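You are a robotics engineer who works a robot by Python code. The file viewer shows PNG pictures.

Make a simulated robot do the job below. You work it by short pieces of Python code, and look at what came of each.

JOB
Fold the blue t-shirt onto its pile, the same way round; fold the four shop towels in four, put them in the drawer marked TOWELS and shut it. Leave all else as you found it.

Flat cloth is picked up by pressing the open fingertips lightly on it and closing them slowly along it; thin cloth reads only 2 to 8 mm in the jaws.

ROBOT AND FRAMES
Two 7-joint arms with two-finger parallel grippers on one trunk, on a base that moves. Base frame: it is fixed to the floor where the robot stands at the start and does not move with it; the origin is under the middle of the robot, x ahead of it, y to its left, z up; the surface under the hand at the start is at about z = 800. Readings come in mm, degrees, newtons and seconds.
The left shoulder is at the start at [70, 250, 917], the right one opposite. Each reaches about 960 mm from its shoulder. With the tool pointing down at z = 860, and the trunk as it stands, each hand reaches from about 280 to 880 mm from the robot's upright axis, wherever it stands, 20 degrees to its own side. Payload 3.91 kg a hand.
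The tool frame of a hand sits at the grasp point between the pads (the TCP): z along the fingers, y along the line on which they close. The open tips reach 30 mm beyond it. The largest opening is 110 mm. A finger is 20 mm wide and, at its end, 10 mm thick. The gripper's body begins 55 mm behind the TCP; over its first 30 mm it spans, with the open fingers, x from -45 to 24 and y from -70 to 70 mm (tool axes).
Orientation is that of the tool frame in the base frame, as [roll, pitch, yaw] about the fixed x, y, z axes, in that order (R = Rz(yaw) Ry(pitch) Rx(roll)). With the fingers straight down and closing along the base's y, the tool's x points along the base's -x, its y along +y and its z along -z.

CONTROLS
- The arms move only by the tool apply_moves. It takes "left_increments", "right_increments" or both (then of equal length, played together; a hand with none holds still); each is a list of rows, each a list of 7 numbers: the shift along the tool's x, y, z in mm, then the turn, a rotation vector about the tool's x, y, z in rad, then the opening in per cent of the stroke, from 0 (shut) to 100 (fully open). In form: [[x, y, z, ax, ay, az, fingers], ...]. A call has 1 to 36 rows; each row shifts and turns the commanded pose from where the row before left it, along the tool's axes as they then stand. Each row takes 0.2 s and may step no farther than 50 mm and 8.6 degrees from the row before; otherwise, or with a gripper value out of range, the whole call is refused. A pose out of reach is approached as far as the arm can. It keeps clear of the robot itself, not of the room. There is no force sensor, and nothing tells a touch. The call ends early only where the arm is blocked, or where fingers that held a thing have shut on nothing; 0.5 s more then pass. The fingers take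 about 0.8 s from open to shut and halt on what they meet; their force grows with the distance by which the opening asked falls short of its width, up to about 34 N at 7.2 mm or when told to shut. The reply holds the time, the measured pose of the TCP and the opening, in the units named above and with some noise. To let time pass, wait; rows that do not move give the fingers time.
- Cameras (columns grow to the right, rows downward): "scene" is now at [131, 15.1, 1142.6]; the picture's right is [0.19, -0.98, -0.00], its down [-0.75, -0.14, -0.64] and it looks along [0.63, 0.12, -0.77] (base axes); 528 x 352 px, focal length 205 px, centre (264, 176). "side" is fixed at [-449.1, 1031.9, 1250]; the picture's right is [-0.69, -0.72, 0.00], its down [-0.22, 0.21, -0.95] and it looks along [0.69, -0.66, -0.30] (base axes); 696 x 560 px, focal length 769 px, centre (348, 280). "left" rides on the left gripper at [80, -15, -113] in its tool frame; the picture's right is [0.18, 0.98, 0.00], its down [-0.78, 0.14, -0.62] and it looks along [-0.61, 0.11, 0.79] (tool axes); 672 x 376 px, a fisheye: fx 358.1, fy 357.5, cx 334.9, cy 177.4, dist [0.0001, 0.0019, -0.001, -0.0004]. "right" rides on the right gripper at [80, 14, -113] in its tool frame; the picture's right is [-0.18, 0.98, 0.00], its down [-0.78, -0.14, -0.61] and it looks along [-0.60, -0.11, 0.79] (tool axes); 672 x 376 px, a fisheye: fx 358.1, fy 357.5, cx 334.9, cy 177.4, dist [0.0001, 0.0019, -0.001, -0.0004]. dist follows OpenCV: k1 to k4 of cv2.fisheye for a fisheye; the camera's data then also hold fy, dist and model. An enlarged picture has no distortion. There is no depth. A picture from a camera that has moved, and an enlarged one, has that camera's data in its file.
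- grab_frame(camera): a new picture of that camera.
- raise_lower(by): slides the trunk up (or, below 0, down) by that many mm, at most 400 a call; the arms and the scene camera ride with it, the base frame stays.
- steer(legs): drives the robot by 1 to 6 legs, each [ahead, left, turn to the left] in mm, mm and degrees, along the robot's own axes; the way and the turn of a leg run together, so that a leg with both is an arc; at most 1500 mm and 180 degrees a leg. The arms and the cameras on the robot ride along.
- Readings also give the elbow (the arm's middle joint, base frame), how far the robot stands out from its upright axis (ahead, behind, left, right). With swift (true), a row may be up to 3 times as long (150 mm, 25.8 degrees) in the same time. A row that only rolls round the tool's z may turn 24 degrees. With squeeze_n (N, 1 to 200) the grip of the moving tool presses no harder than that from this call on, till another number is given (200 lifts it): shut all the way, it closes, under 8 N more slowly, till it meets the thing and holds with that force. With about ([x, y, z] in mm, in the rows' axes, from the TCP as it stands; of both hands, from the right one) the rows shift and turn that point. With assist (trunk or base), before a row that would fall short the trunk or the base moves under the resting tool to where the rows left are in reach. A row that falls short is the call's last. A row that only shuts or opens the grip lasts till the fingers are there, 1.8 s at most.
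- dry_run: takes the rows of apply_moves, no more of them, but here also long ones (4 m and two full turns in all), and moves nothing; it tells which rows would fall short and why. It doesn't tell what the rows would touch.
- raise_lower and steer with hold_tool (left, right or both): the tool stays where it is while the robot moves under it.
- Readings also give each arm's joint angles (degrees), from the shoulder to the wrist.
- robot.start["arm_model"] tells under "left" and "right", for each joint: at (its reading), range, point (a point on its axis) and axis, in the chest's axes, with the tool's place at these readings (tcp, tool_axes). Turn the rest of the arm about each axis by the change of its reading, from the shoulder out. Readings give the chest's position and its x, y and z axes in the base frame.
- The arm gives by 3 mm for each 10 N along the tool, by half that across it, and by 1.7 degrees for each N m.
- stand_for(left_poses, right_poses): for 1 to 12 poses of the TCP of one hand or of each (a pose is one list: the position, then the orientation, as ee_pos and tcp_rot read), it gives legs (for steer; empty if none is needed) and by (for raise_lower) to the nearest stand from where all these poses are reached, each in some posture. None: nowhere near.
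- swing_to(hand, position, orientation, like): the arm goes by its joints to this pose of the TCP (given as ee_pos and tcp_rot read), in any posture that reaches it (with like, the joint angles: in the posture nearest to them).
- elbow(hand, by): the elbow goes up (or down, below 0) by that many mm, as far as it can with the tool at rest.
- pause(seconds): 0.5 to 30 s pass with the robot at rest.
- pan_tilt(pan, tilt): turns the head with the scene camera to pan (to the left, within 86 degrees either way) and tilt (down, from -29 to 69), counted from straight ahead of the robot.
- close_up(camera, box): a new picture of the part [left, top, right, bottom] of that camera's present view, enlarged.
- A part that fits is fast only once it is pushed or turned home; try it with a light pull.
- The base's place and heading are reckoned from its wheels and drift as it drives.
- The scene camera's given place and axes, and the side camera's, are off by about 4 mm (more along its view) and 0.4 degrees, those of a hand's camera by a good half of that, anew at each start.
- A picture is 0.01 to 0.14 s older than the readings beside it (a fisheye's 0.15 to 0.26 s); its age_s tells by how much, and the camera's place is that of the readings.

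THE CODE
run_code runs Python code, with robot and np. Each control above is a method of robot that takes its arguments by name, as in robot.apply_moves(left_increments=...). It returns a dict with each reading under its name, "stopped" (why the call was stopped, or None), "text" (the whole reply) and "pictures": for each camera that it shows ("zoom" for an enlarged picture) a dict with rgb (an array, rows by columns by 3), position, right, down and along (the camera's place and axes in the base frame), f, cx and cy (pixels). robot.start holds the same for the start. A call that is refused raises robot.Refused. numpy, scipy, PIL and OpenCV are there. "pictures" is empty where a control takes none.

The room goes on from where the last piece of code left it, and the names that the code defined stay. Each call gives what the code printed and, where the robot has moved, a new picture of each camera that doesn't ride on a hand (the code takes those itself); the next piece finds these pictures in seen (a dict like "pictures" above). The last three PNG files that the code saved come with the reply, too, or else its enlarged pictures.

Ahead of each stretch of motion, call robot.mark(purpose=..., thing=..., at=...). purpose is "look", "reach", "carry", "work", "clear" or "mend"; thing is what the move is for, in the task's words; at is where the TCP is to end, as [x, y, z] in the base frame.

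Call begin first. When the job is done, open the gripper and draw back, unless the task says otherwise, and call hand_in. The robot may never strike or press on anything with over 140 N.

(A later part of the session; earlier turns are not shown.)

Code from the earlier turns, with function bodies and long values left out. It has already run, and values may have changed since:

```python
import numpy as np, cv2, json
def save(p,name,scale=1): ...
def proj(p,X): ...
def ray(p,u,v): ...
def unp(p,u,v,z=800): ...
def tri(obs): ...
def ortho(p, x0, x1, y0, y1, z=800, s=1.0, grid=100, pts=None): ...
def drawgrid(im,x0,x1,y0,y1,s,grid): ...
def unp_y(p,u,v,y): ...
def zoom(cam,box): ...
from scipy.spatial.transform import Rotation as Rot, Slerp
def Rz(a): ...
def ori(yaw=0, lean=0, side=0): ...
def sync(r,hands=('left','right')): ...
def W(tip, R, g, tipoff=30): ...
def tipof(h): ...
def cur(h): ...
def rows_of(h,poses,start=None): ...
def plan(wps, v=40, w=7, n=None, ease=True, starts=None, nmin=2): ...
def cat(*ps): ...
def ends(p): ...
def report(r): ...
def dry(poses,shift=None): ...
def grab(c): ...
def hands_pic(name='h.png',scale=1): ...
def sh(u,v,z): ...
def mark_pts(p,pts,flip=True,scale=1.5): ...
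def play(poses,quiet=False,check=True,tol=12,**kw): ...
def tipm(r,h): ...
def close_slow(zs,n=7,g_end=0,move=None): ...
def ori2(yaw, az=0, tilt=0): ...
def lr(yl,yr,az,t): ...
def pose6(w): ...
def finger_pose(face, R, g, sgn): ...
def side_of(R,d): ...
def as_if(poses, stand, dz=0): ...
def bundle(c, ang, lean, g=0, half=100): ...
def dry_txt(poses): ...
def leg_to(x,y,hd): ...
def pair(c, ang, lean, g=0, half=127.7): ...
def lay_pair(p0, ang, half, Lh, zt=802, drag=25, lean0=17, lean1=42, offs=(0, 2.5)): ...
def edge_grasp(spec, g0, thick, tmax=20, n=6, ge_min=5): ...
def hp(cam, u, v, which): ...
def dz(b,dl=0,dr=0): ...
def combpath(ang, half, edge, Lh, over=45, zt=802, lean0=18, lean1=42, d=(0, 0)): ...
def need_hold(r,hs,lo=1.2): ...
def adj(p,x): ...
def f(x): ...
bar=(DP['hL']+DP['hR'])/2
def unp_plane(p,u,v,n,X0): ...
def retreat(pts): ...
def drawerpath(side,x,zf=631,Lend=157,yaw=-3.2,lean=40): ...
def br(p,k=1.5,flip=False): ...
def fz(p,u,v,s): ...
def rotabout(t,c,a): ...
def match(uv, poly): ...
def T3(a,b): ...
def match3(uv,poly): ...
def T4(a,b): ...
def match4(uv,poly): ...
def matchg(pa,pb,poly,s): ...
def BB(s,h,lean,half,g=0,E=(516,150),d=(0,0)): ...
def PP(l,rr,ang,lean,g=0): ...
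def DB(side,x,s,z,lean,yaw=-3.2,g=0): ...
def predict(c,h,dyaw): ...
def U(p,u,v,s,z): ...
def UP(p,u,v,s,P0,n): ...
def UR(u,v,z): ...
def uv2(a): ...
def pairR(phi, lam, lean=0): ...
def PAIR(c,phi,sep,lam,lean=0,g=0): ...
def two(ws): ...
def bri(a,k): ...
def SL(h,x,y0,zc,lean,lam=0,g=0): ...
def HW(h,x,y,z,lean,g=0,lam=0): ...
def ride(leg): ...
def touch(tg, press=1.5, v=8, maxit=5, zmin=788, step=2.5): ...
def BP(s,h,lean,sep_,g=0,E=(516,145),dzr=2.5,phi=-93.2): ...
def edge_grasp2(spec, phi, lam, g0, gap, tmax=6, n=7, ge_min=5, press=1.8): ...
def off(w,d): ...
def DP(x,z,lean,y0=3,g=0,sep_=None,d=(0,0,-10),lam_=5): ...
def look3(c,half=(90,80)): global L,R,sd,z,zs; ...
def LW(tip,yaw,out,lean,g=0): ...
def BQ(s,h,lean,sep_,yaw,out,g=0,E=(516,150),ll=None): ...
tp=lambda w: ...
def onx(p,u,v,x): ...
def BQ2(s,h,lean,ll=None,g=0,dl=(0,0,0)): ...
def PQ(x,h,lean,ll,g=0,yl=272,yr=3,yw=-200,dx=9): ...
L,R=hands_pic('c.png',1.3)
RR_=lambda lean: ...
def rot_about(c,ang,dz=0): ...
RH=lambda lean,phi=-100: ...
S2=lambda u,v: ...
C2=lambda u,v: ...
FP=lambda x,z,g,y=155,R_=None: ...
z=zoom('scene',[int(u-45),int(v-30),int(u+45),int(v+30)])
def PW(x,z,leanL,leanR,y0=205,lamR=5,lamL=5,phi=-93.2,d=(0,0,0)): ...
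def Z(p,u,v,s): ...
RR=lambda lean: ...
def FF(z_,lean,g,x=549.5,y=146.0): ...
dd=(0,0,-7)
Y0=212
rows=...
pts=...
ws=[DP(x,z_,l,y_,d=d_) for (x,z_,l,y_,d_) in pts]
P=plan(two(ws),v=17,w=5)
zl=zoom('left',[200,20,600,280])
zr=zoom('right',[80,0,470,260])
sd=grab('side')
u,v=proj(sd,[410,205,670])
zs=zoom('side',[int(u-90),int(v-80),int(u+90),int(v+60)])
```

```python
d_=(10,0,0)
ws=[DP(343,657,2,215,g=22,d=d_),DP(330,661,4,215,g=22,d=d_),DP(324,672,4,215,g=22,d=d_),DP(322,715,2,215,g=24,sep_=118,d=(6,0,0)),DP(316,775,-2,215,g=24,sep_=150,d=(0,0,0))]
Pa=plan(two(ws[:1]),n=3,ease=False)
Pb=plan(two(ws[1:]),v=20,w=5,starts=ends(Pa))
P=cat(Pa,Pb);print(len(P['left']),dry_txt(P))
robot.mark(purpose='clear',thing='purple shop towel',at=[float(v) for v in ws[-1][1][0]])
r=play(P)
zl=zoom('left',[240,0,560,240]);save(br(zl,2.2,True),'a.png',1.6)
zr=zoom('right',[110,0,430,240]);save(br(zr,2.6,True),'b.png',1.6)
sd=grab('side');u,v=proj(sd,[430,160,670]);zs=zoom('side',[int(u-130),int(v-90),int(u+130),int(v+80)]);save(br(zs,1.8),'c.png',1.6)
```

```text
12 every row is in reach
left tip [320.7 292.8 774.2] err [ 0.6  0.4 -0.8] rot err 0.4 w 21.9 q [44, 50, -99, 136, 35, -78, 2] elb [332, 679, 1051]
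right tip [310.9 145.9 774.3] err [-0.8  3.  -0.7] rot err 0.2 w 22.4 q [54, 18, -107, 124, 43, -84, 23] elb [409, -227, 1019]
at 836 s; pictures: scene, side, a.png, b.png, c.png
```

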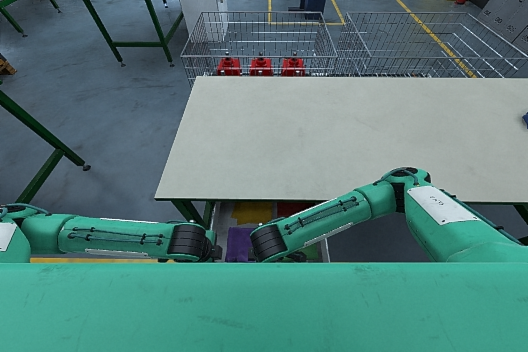

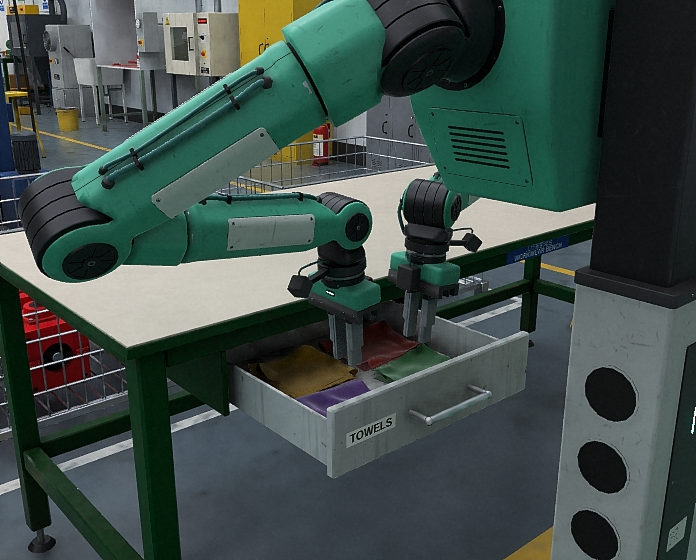

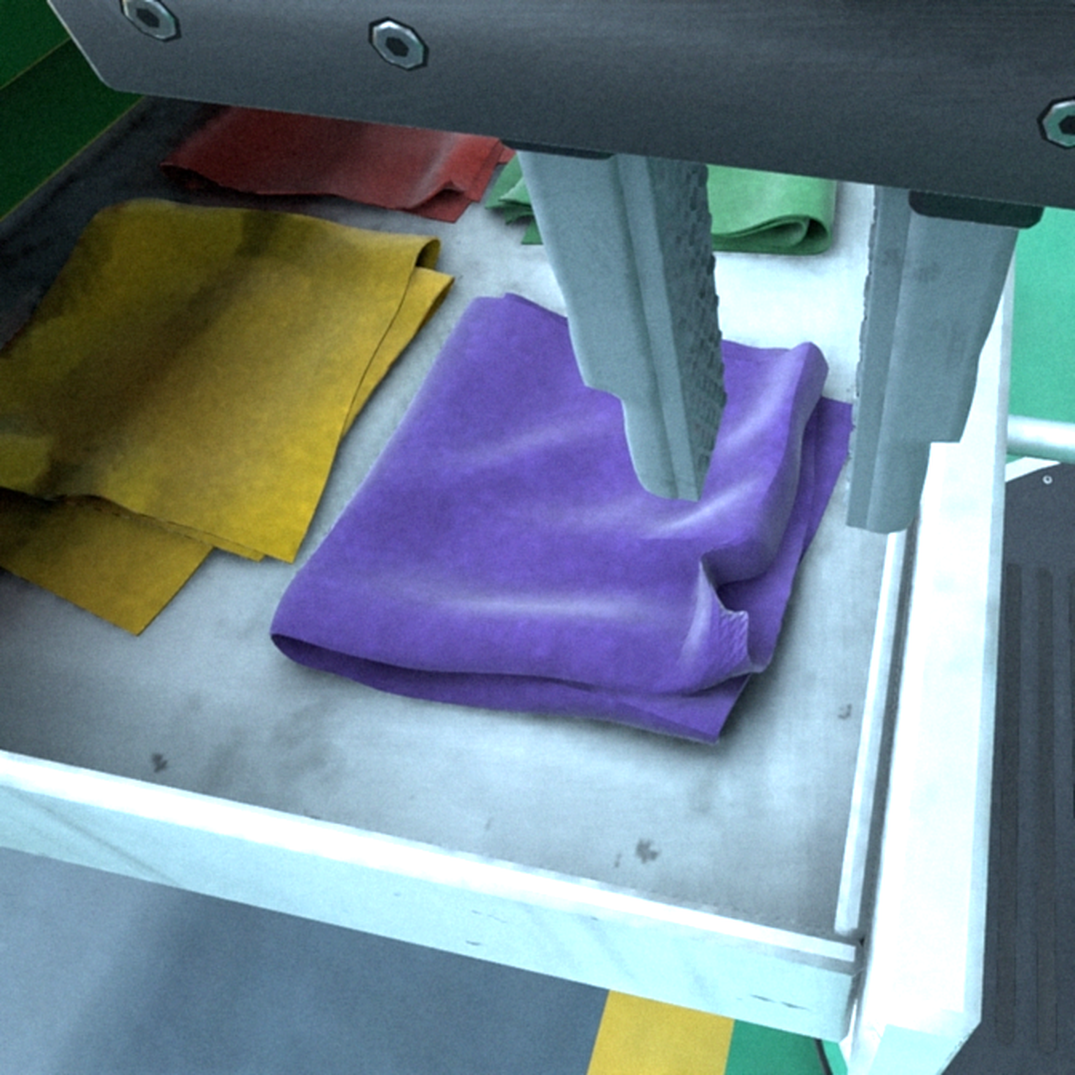

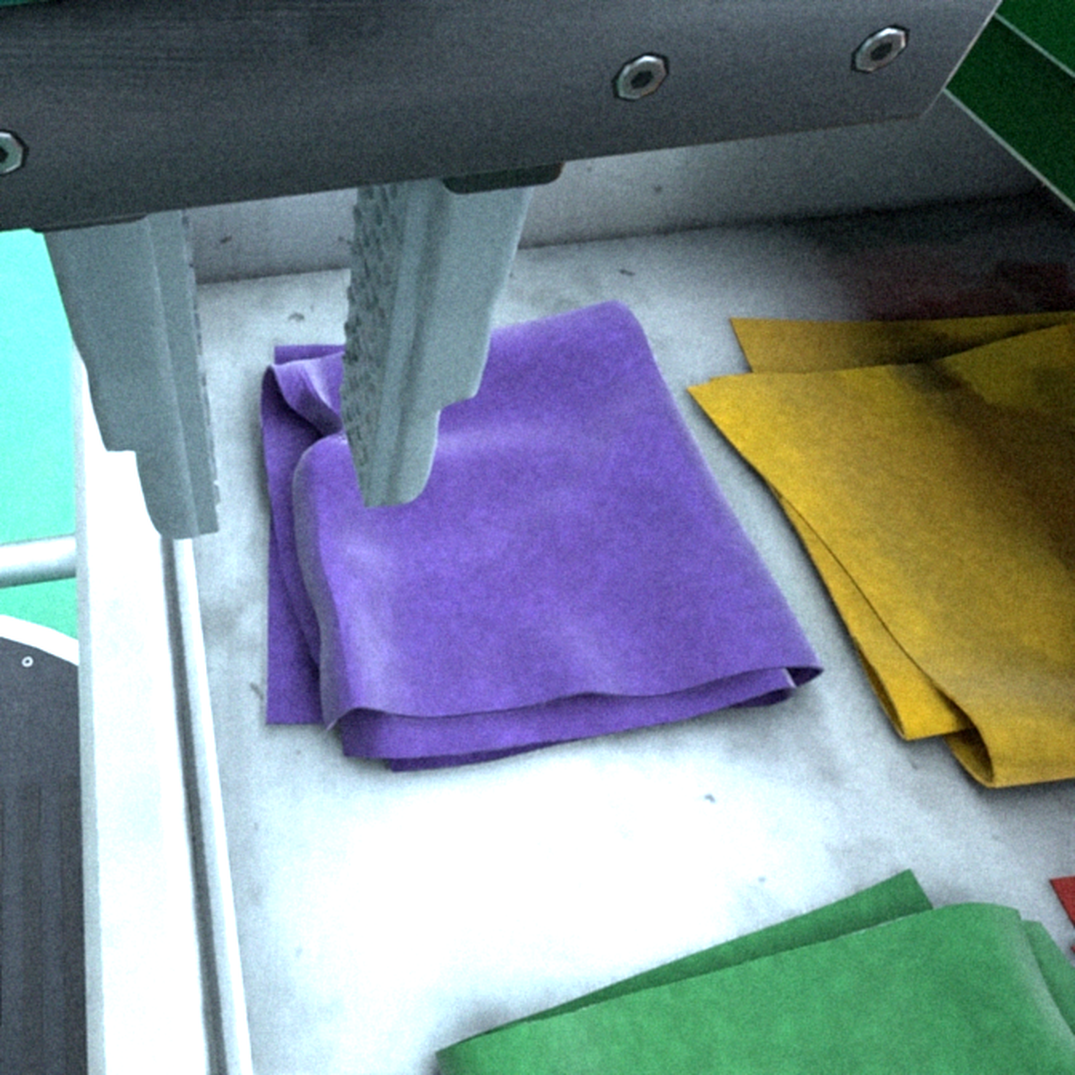

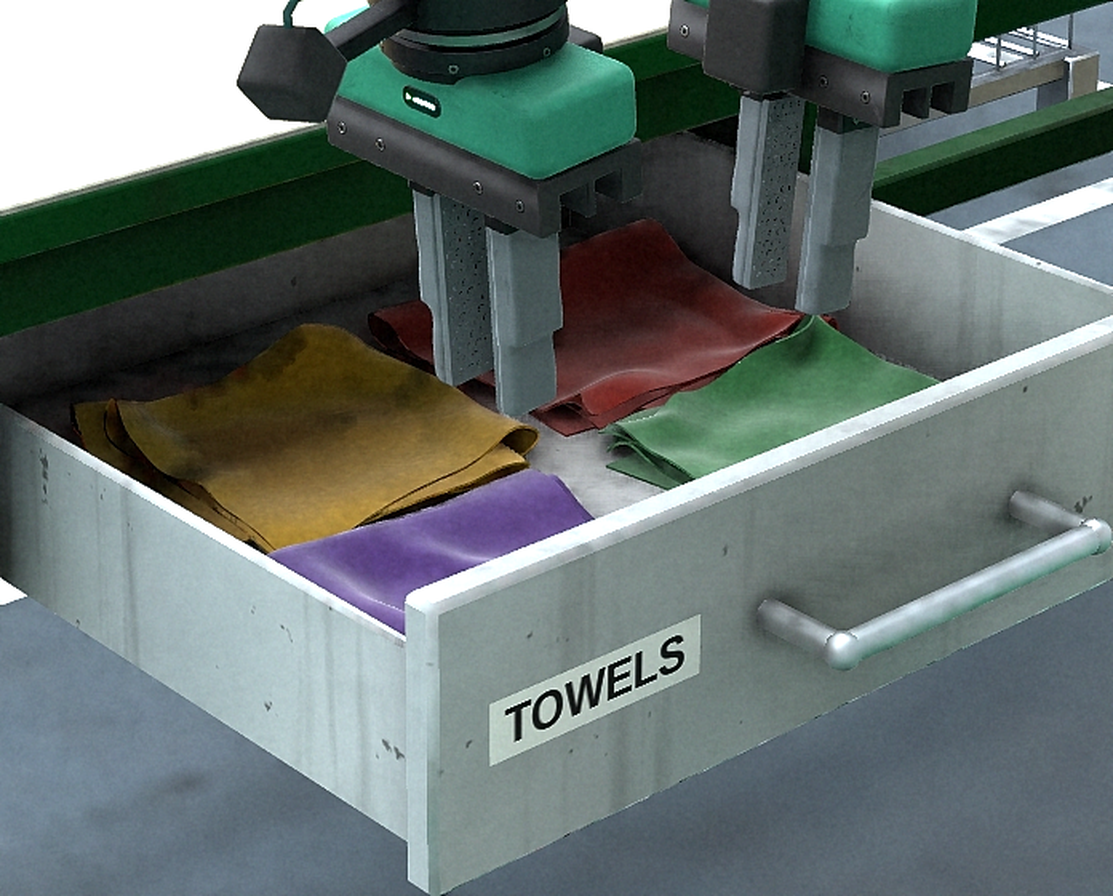

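```python
print('panel top outer',U(zr,78,560,1.6,729),U(zr,88,1000,1.6,729),'inner',U(zr,195,1000,1.6,729),U(zl,985,900,1.6,729))
print('bar',bar)
yy=lambda x:112-0.056*(x-268)
def PU(x,lean,g=0,z_=None): return HW('right',x,yy(x)-2.5,z_ or 713-10*np.sin(np.radians(-lean)),lean,g)
wr=[HW('right',285,134,760,0,12,3),HW('right',252,121,745,-3,0,1),PU(243,-10,z_=714),PU(262,-15),PU(320,-25),PU(400,-37),PU(470,-46),PU(503,-48)]
PL=plan({'left':[HW('left',340,335,815,-2,70,5)]},n=6)
Pa=plan({'right':wr[:3]},v=22,w=5)
Pb=plan({'right':wr[3:]},v=20,w=5,starts=ends(Pa))
Pa['left']=(PL['left']+[PL['left'][-1]]*20)[:len(Pa['right'])] if len(Pa['right'])>=6 else plan({'left':[PL['left'][-1]]},n=len(Pa['right']))['left']
print(len(Pa['right']),len(Pb['right']),dry_txt(Pa),dry_txt({'right':Pa['right']+Pb['right']+[PU(520,-48)]}))
```

```text
panel top outer [271.  165.8 729. ] [266.   88.9 729. ] inner [282.   85.2 729. ] [283.  342.3 729. ]
bar [482.50825268 115.18212544 675.35433821]
7 14 every row is in reach every row is in reach
at 836 s; pictures: scene, side
```

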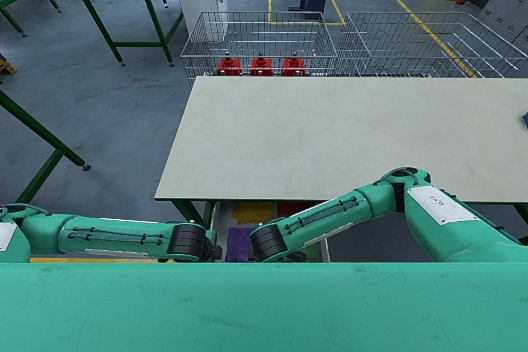

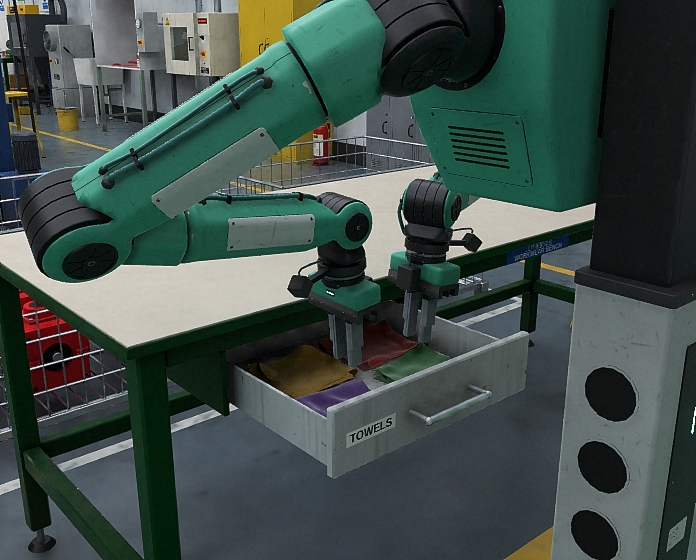

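```python
robot.mark(purpose='reach',thing='drawer marked TOWELS',at=[float(v) for v in wr[2][0]])
r=play(Pa)
S=grab('scene');u,v=proj(S,[450,120,640]);z=zoom('scene',[int(u-72),int(v-48),int(u+72),int(v+48)]);save(br(z,1.7),'a.png',2)
sd=grab('side');u,v=proj(sd,[380,160,690]);zs=zoom('side',[int(u-170),int(v-110),int(u+150),int(v+100)]);save(br(zs,1.6),'b.png',1.6)
L,R=hands_pic('c.png',1.2)
```

```text
left tip [340.3 335.6 814.3] err [ 0.3  0.7 -0.7] rot err 0.2 w 69.9 q [49, 59, -96, 141, 42, -77, -4] elb [312, 719, 1101]
right tip [242.8 113.9 713. ] err [-0.3  3.  -1. ] rot err 0.1 w 0.0 q [46, 16, -120, 124, 24, -92, 33] elb [374, -210, 972]
at 839 s; pictures: scene, side, a.png, b.png, c.png
```

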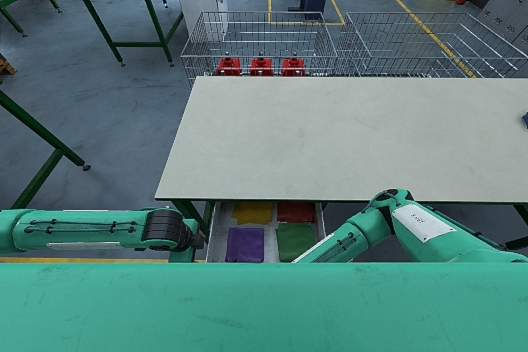

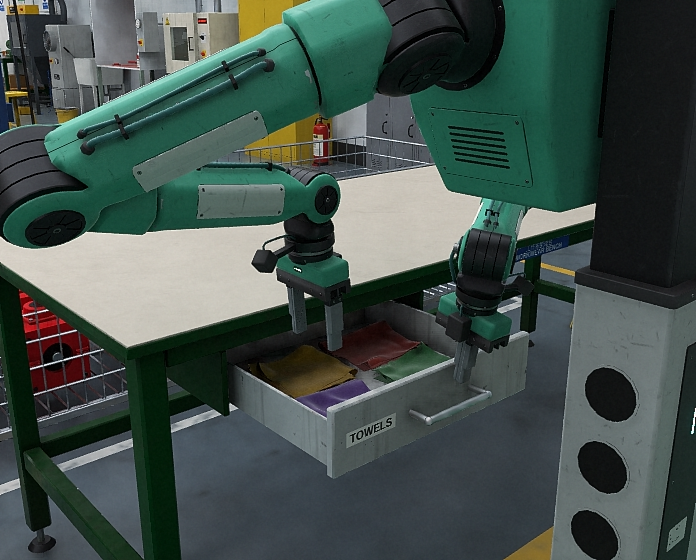

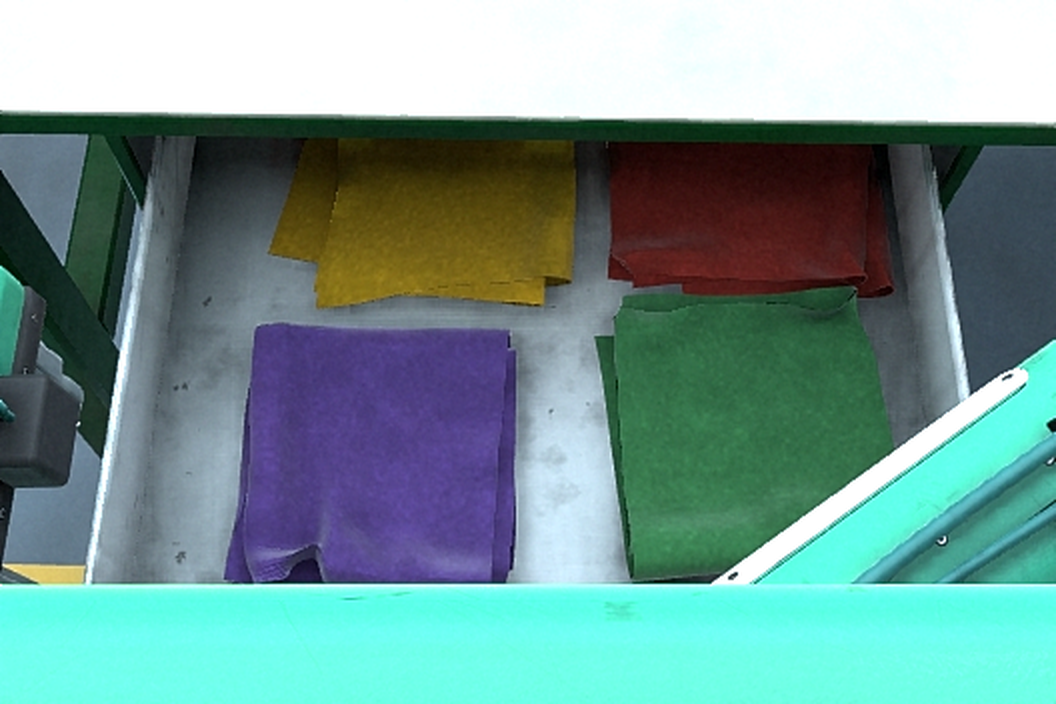

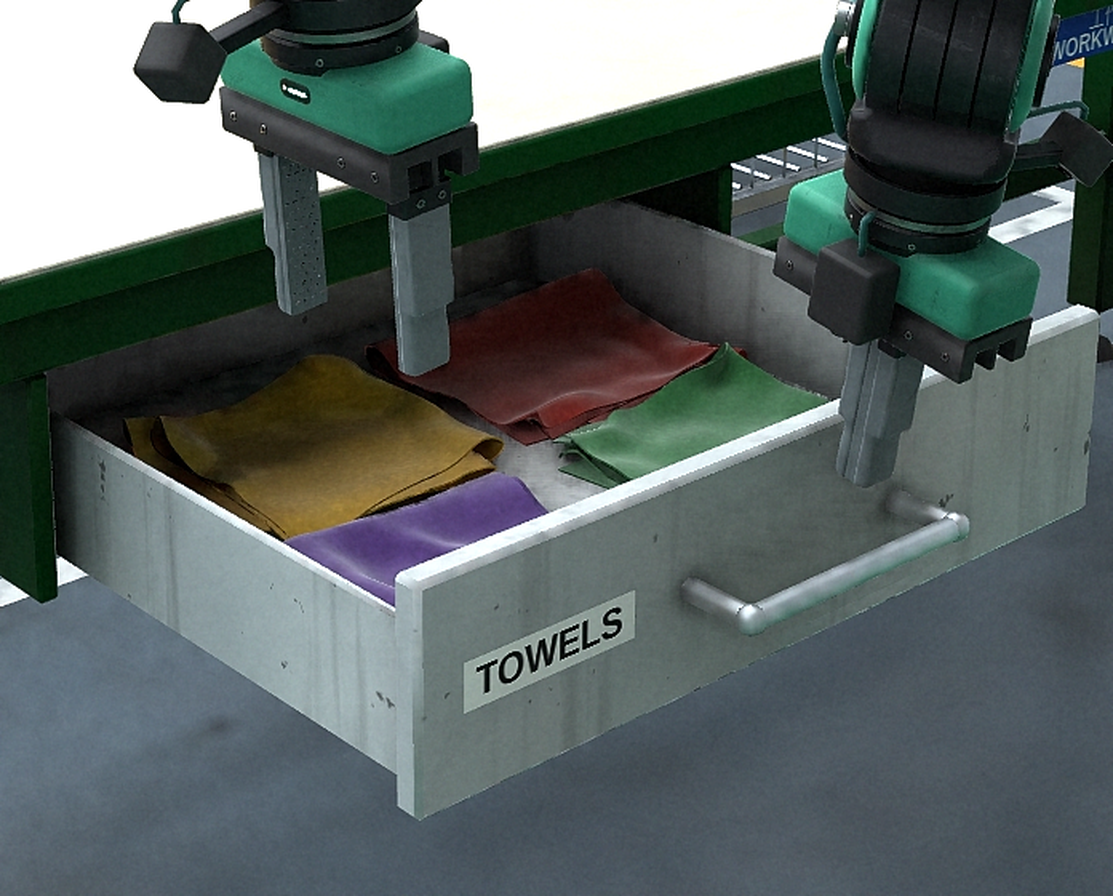

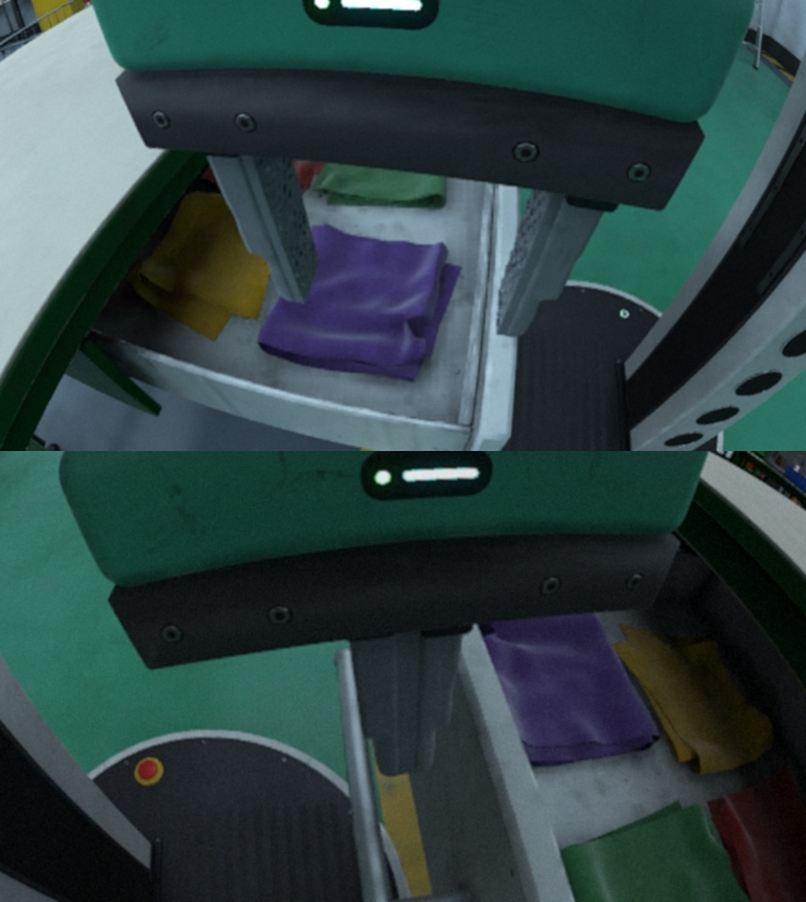

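```python
zl=zoom('left',[420,70,600,250]);save(br(zl,3.0,True),'a.png',1.5)
zr=zoom('right',[0,0,200,260]);save(br(zr,3.5,True),'b.png',1.5)
sd=grab('side');u,v=proj(sd,[560,110,640]);zs=zoom('side',[int(u-105),int(v-50),int(u+85),int(v+50)]);save(br(zs,2.4),'c.png',2)
```

```text
at 839 s; pictures: a.png, b.png, c.png
```

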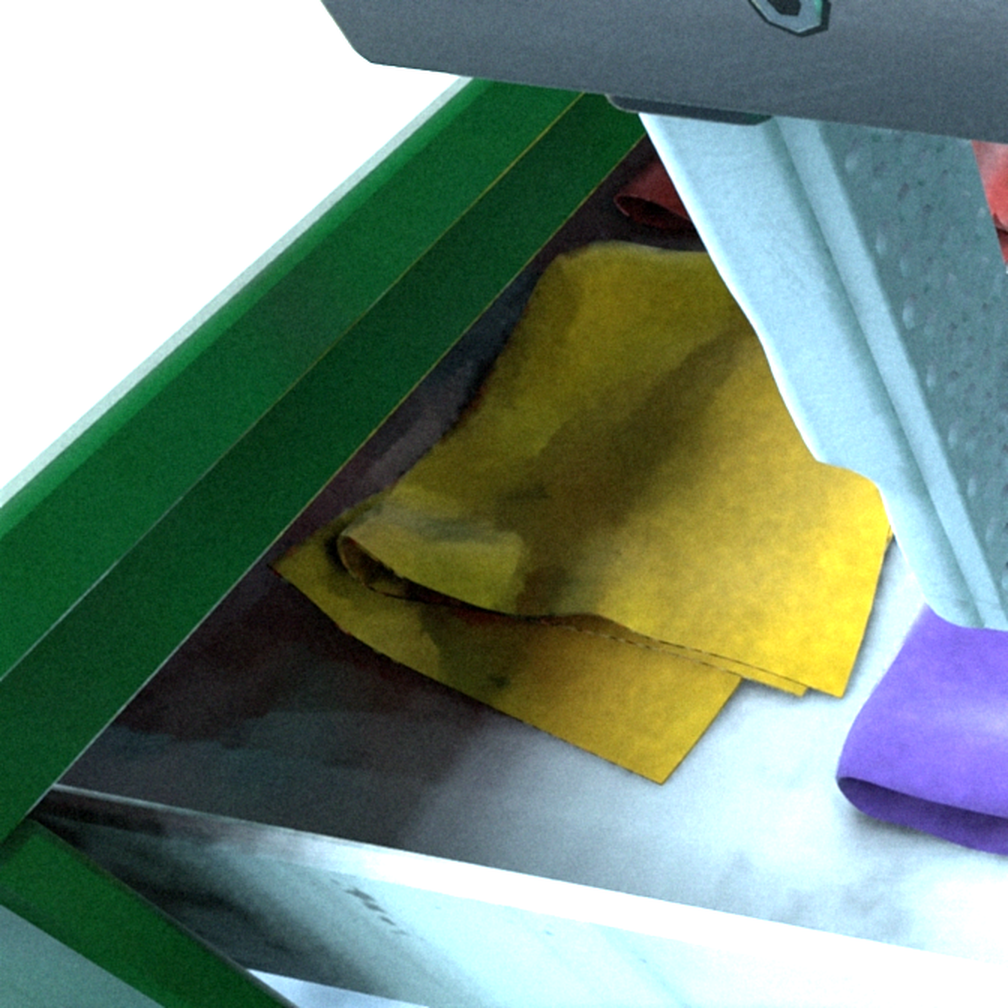

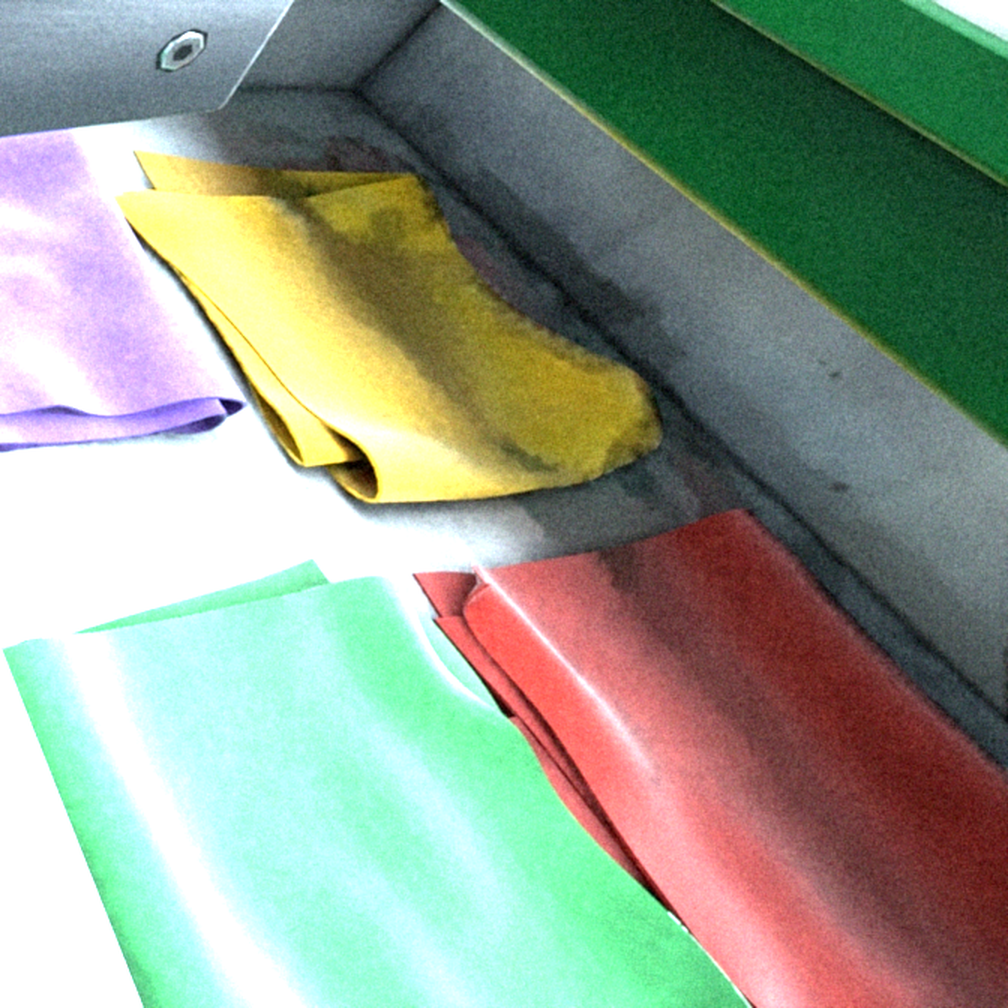

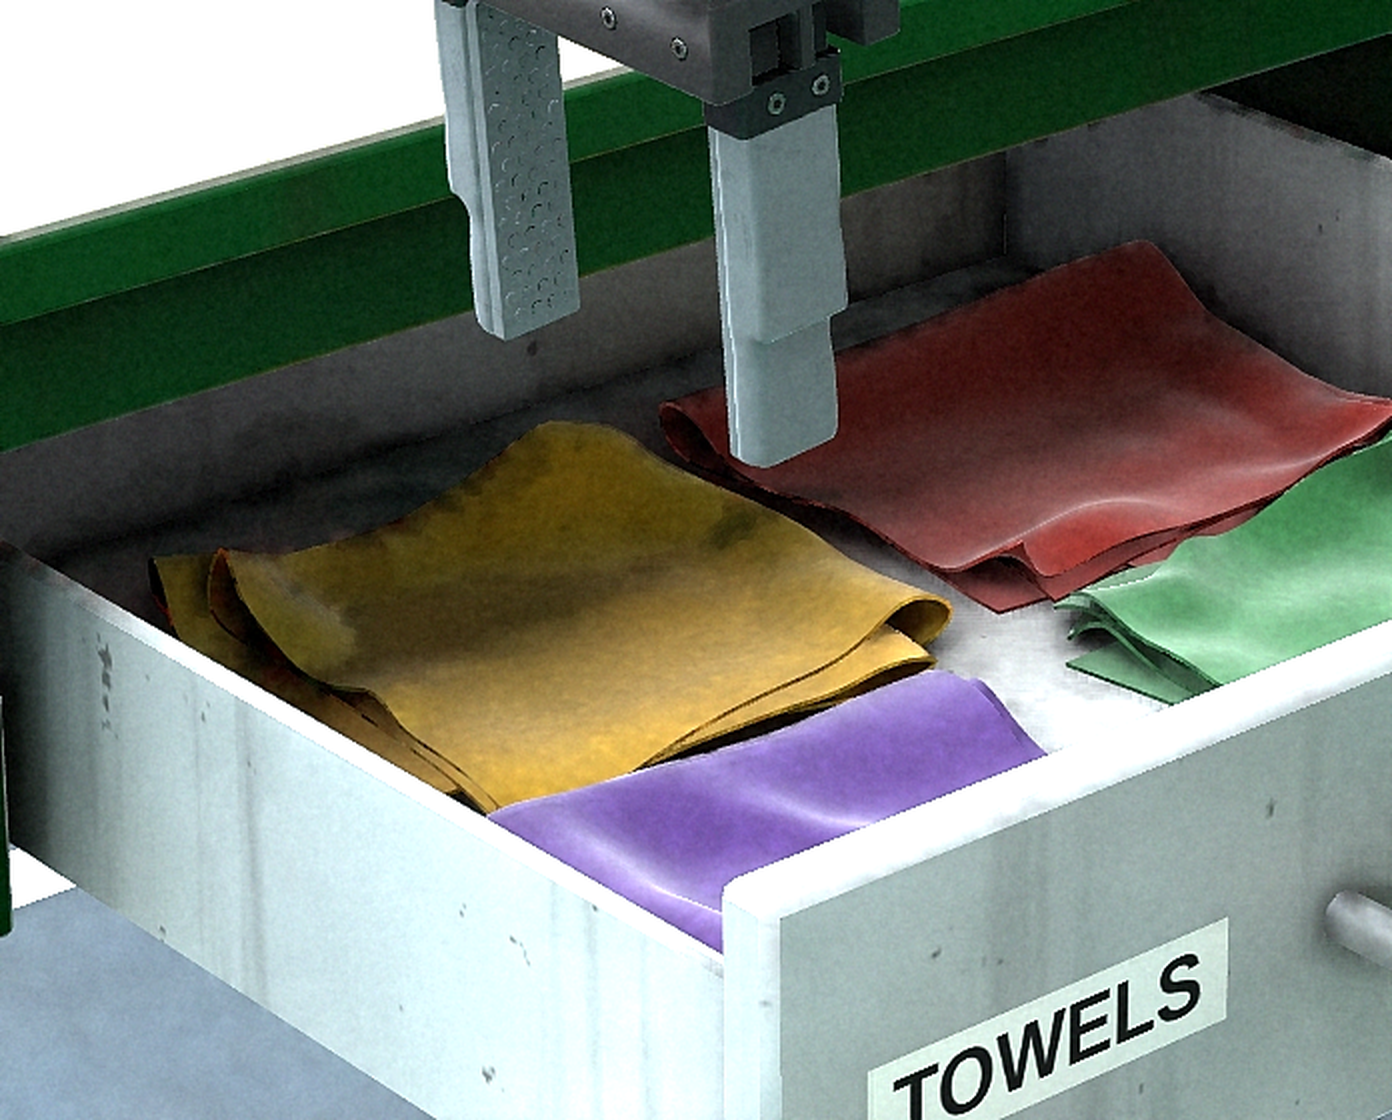

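```python
pts=np.array([U(zl,662,783,1.5,625),U(zl,272,568,1.5,632),U(zl,843,696,1.5,631),U(zl,803,694,1.5,628),U(zr,302,465,1.5,630),U(zr,378,500,1.5,635),U(zr,660,435,1.5,645),U(zl,560,255,1.5,645),U(zl,340,540,1.5,648)])
print(pts)
rect=cv2.minAreaRect(pts[:,:2].astype(np.float32));print(rect,cv2.contourArea(cv2.convexHull(pts[:,:2].astype(np.float32))))
print(tri([Z(zl,600,243,1.5),Z(zr,625,368,1.5)]))
```

```text
[[528.5 274.  625. ]
 [665.4 226.3 632. ]
 [489.  247.6 631. ]
 [501.3 246.5 628. ]
 [488.3 115.6 630. ]
 [501.2  98.  635. ]
 [634.2  99.  645. ]
 [639.5 102.6 645. ]
 [635.7 225.6 648. ]]
((576.9281005859375, 185.67080688476562), (176.14230346679688, 176.510498046875), 89.69615936279297) 25402.543257293757
(array([608.5397401 , 117.92204897, 665.34090114]), [0.15621772348506316, 0.15621772348494029])
at 839 s; pictures: none, as the robot has not moved
```

```python
zr2=zoom('right',[40,0,160,110]);save(br(zr2,2.2,True),'a.png',1.5)
print('red',U(zr,414,574,1.5,627),U(zr,435,617,1.5,631),U(zr,465,605,1.5,640),U(zr,480,570,1.5,645))
print('apron',U(zr,700,218,1.5,731),U(zr,1000,445,1.5,731),U(zr,480,30,1.5,731),U(zl,300,512,1.5,731),U(zl,560,225,1.5,731))
# hand closing along y, camera toward the robot, leaning theta toward the robot
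def RY(th,roll=0,yaw=-3.2):
    base=Rot.from_matrix(np.array([[-1,0,0],[0,1,0],[0,0,-1]]).T)
    return Rot.from_euler('z',yaw,degrees=True)*Rot.from_euler('y',-th,degrees=True)*Rot.from_euler('x',roll,degrees=True)*base
print(RY(33).as_matrix().round(2))
wl=[W([400,275,790],Slerp([0,1],Rot.concatenate([cur('left')[1],RY(33)]))(0.55),55),W([470,243,700],RY(31),46),W([505,237,655],RY(33),44),W([516,237,632],RY(33),44),W([532,230,670],RY(42),0),W([544,241,649],RY(47),0)]
Pt=plan({'left':wl},v=30,w=7);print(len(Pt['left']),dry_txt(Pt))
```

```text
red [503.5  75.3 627. ] [493.6  61.7 631. ] [495.6  61.8 640. ] [504.2  69.3 645. ]
apron [555.9 131.3 731. ] [556.1  56.6 731. ] [570.6 223.6 731. ] [562.6 276.2 731. ] [556.3 184.6 731. ]
[[-0.84  0.06  0.54]
 [ 0.05  1.   -0.03]
 [-0.54 -0.   -0.84]]
20 every row is in reach
at 839 s; pictures: scene, side, a.png
```

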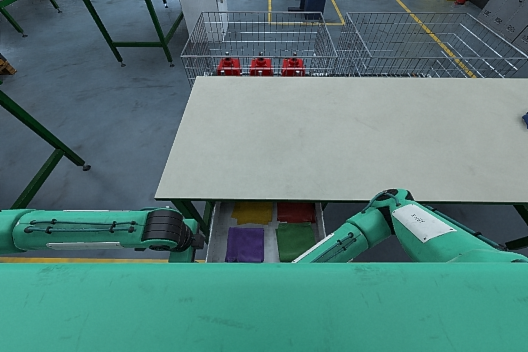

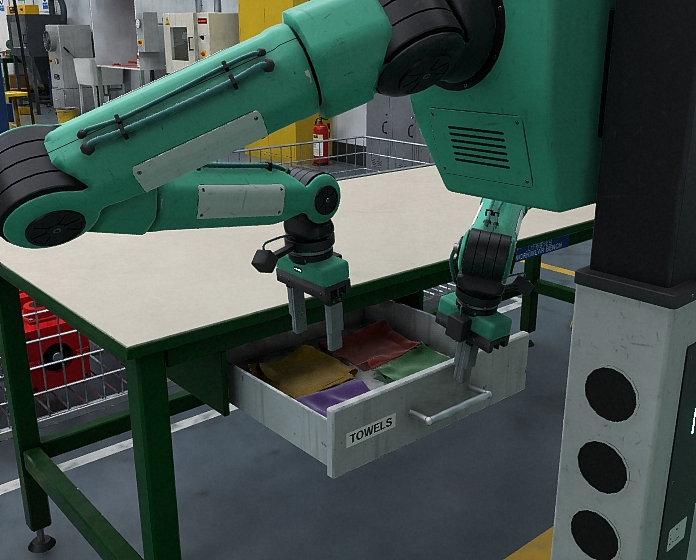

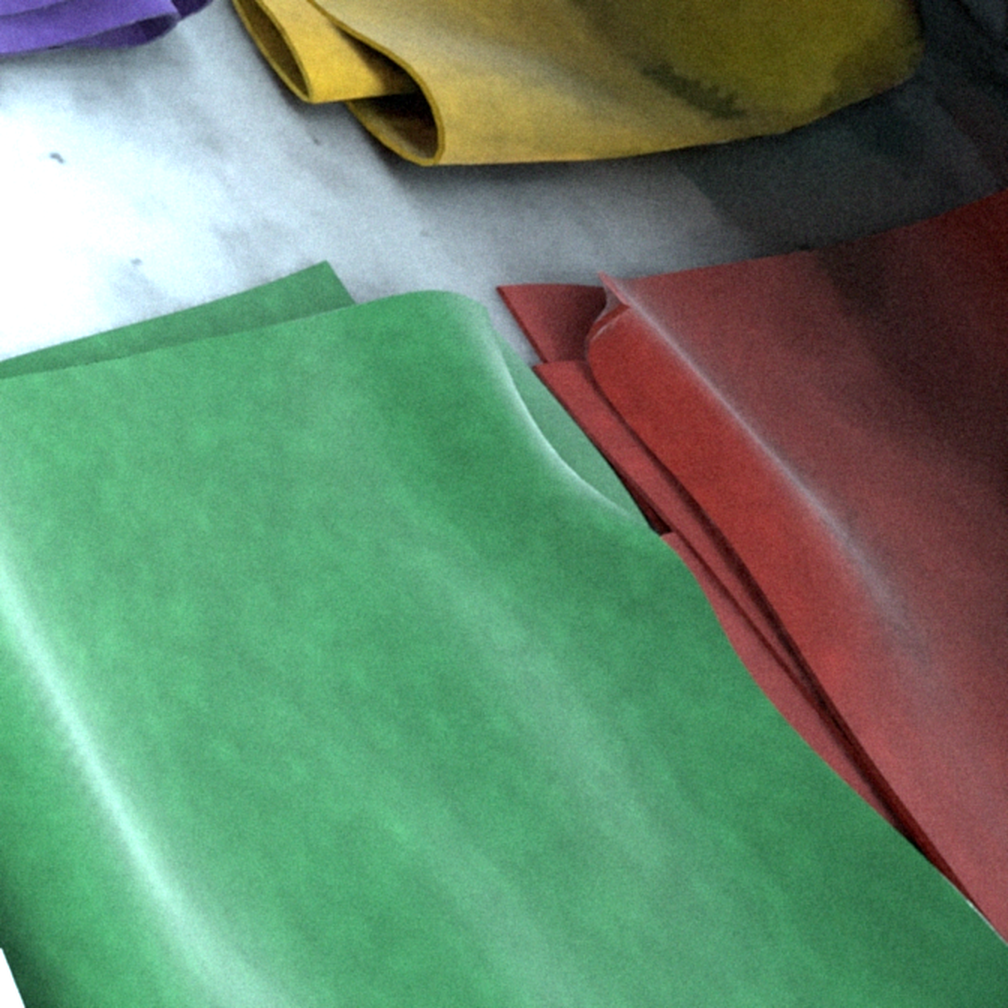

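```python
print('red',U(zr2,498,287,1.5,627),U(zr2,533,366,1.5,630),U(zr2,660,533,1.5,629),U(zr2,600,272,1.5,645),U(zr2,588,350,1.5,638))
print('green',U(zr2,326,262,1.5,627),U(zr2,480,300,1.5,640))
def plane(p,a,b):
    A=Z(p,*a,1.5);B=Z(p,*b,1.5);n=np.cross(ray(*A),ray(*B));return n/np.linalg.norm(n),np.array(p['position'])
n1,o1=plane(zr,(480,30),(1000,445));n2,o2=plane(zl,(300,512),(560,225))
for y_ in (112,240):
    print(np.linalg.solve(np.array([n1,n2,[0,1,0]]),[n1@o1,n2@o2,y_]).round(0))
z3=zoom('scene',[270,195,325,232]);save(br(z3,2.4),'a.png',2)
sd=grab('side');u,v=proj(sd,[490,30,635]);zs=zoom('side',[int(u-55),int(v-30),int(u+45),int(v+25)]);save(br(zs,2.4),'b.png',1.8)
```

```text
red [503.4  75.5 627. ] [493.7  61.2 630. ] [494.8  33.  629. ] [503.2  71.2 645. ] [497.2  60.7 638. ]
green [469.4  86.1 627. ] [479.9  71.9 640. ]
[545. 112. 736.]
[553. 240. 738.]
at 839 s; pictures: a.png, b.png
```

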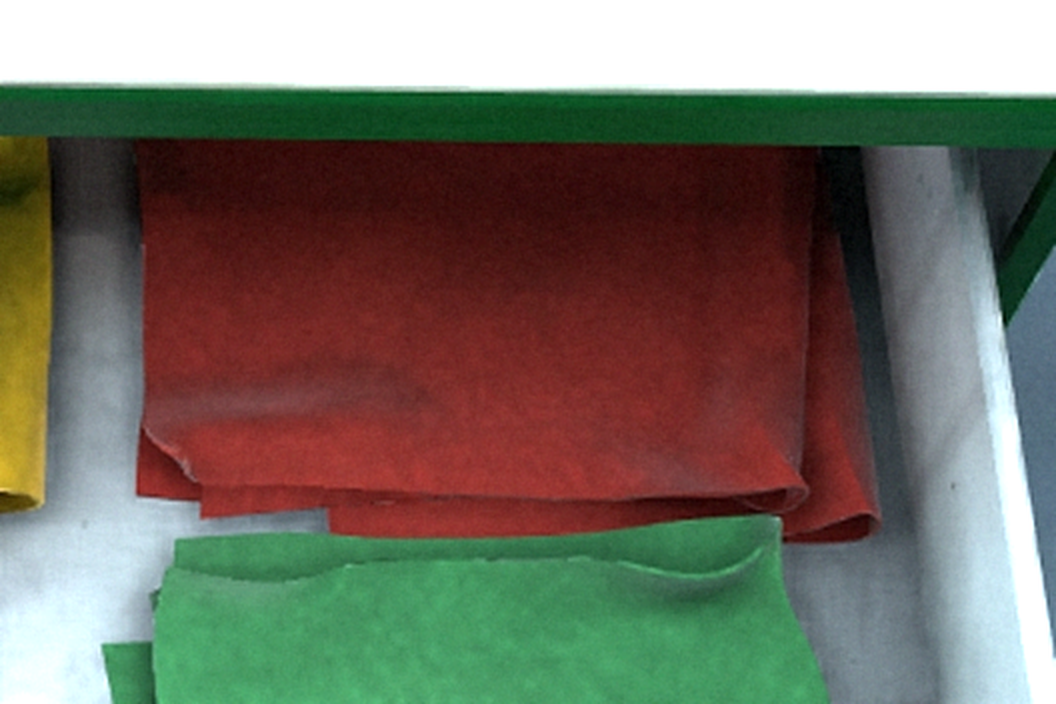

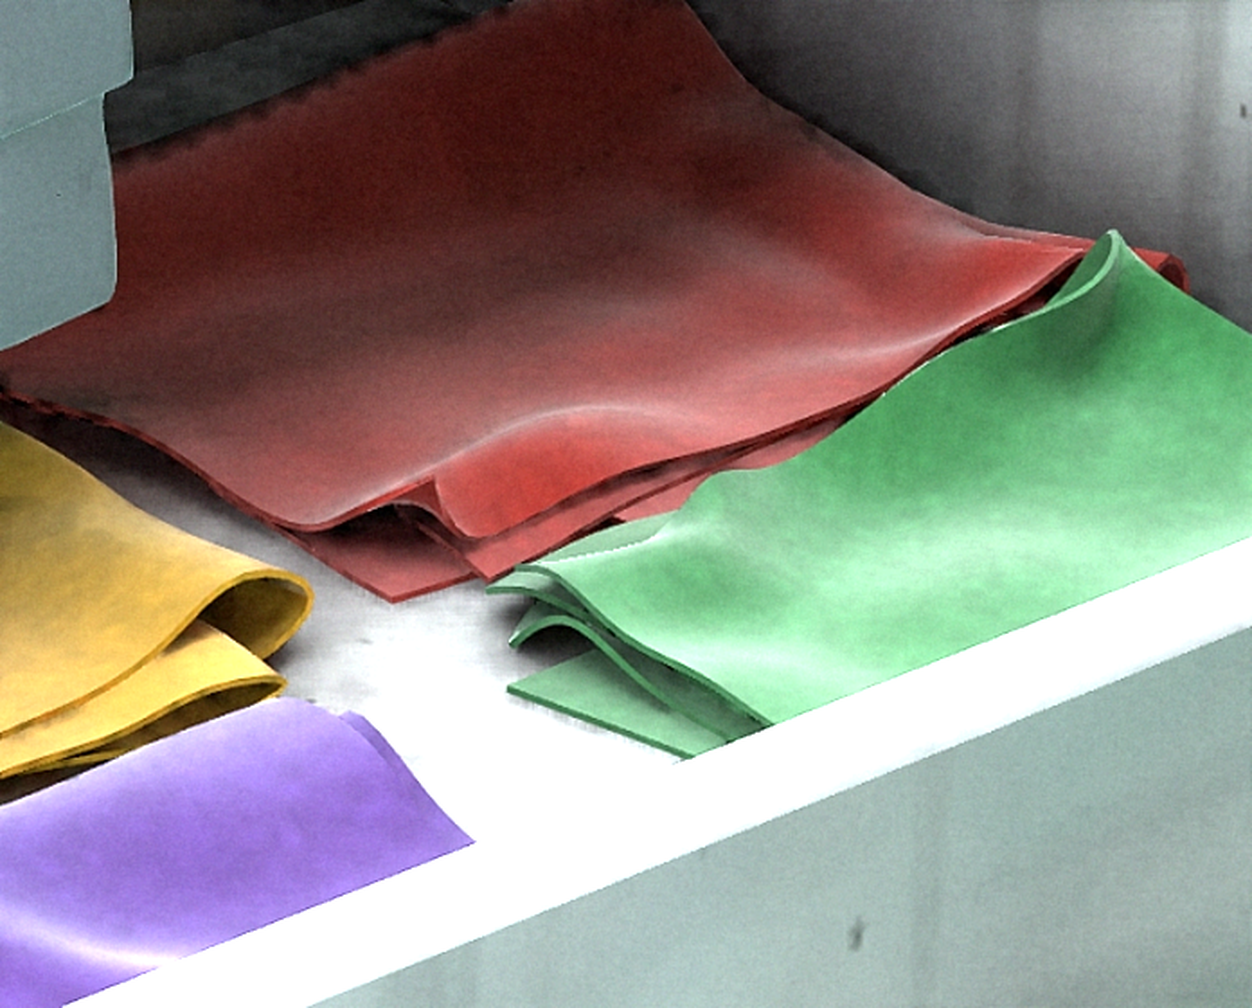

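```python
base_=Rot.from_matrix(np.array([[-1,0,0],[0,1,0],[0,0,-1]]).T)
def RY(th,rho=0,yaw=-3.2): return Rot.from_euler('z',yaw,degrees=True)*Rot.from_euler('x',-rho,degrees=True)*Rot.from_euler('y',-th,degrees=True)*base_
sgl=side_of(RY(33),[0,-1,0]);print(sgl)
def LY(x,y,z_,th,g,rho=0,ge=None):
    w=finger_pose([x,y,z_],RY(th,rho),ge or max(g,3),sgl);return (w[0],w[1],g)
wl=[W([395,285,790],Slerp([0,1],Rot.concatenate([cur('left')[1],RY(33)]))(0.55),55),LY(462,220,705,30,44,2),LY(500,215,655,33,41,3)]
P=plan({'left':wl},v=30,w=7);print(len(P['left']),dry_txt(P))
robot.mark(purpose='mend',thing='yellow shop towel',at=[float(v) for v in wl[-1][0]])
r=play(P)
zl=zoom('left',[200,10,470,200]);save(br(zl,2.6,True),'a.png',1.7)
sd=grab('side');u,v=proj(sd,[450,220,700]);zs=zoom('side',[int(u-110),int(v-90),int(u+110),int(v+70)]);save(br(zs,1.7),'b.png',1.5)
```

```text
-1
17 every row is in reach
left tip [501.9 235.2 653.2] err [ 0.7 -0.2 -0.8] rot err 0.3 w 42.7 q [23, 34, -78, 105, -4, -67, 83] elb [276, 594, 933]
right tip [242.8 113.5 713. ] err [-0.3  2.6 -1. ] rot err 0.1 w 0.0 q [47, 16, -121, 124, 24, -91, 34] elb [377, -208, 974]
at 843 s; pictures: scene, side, a.png, b.png
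```

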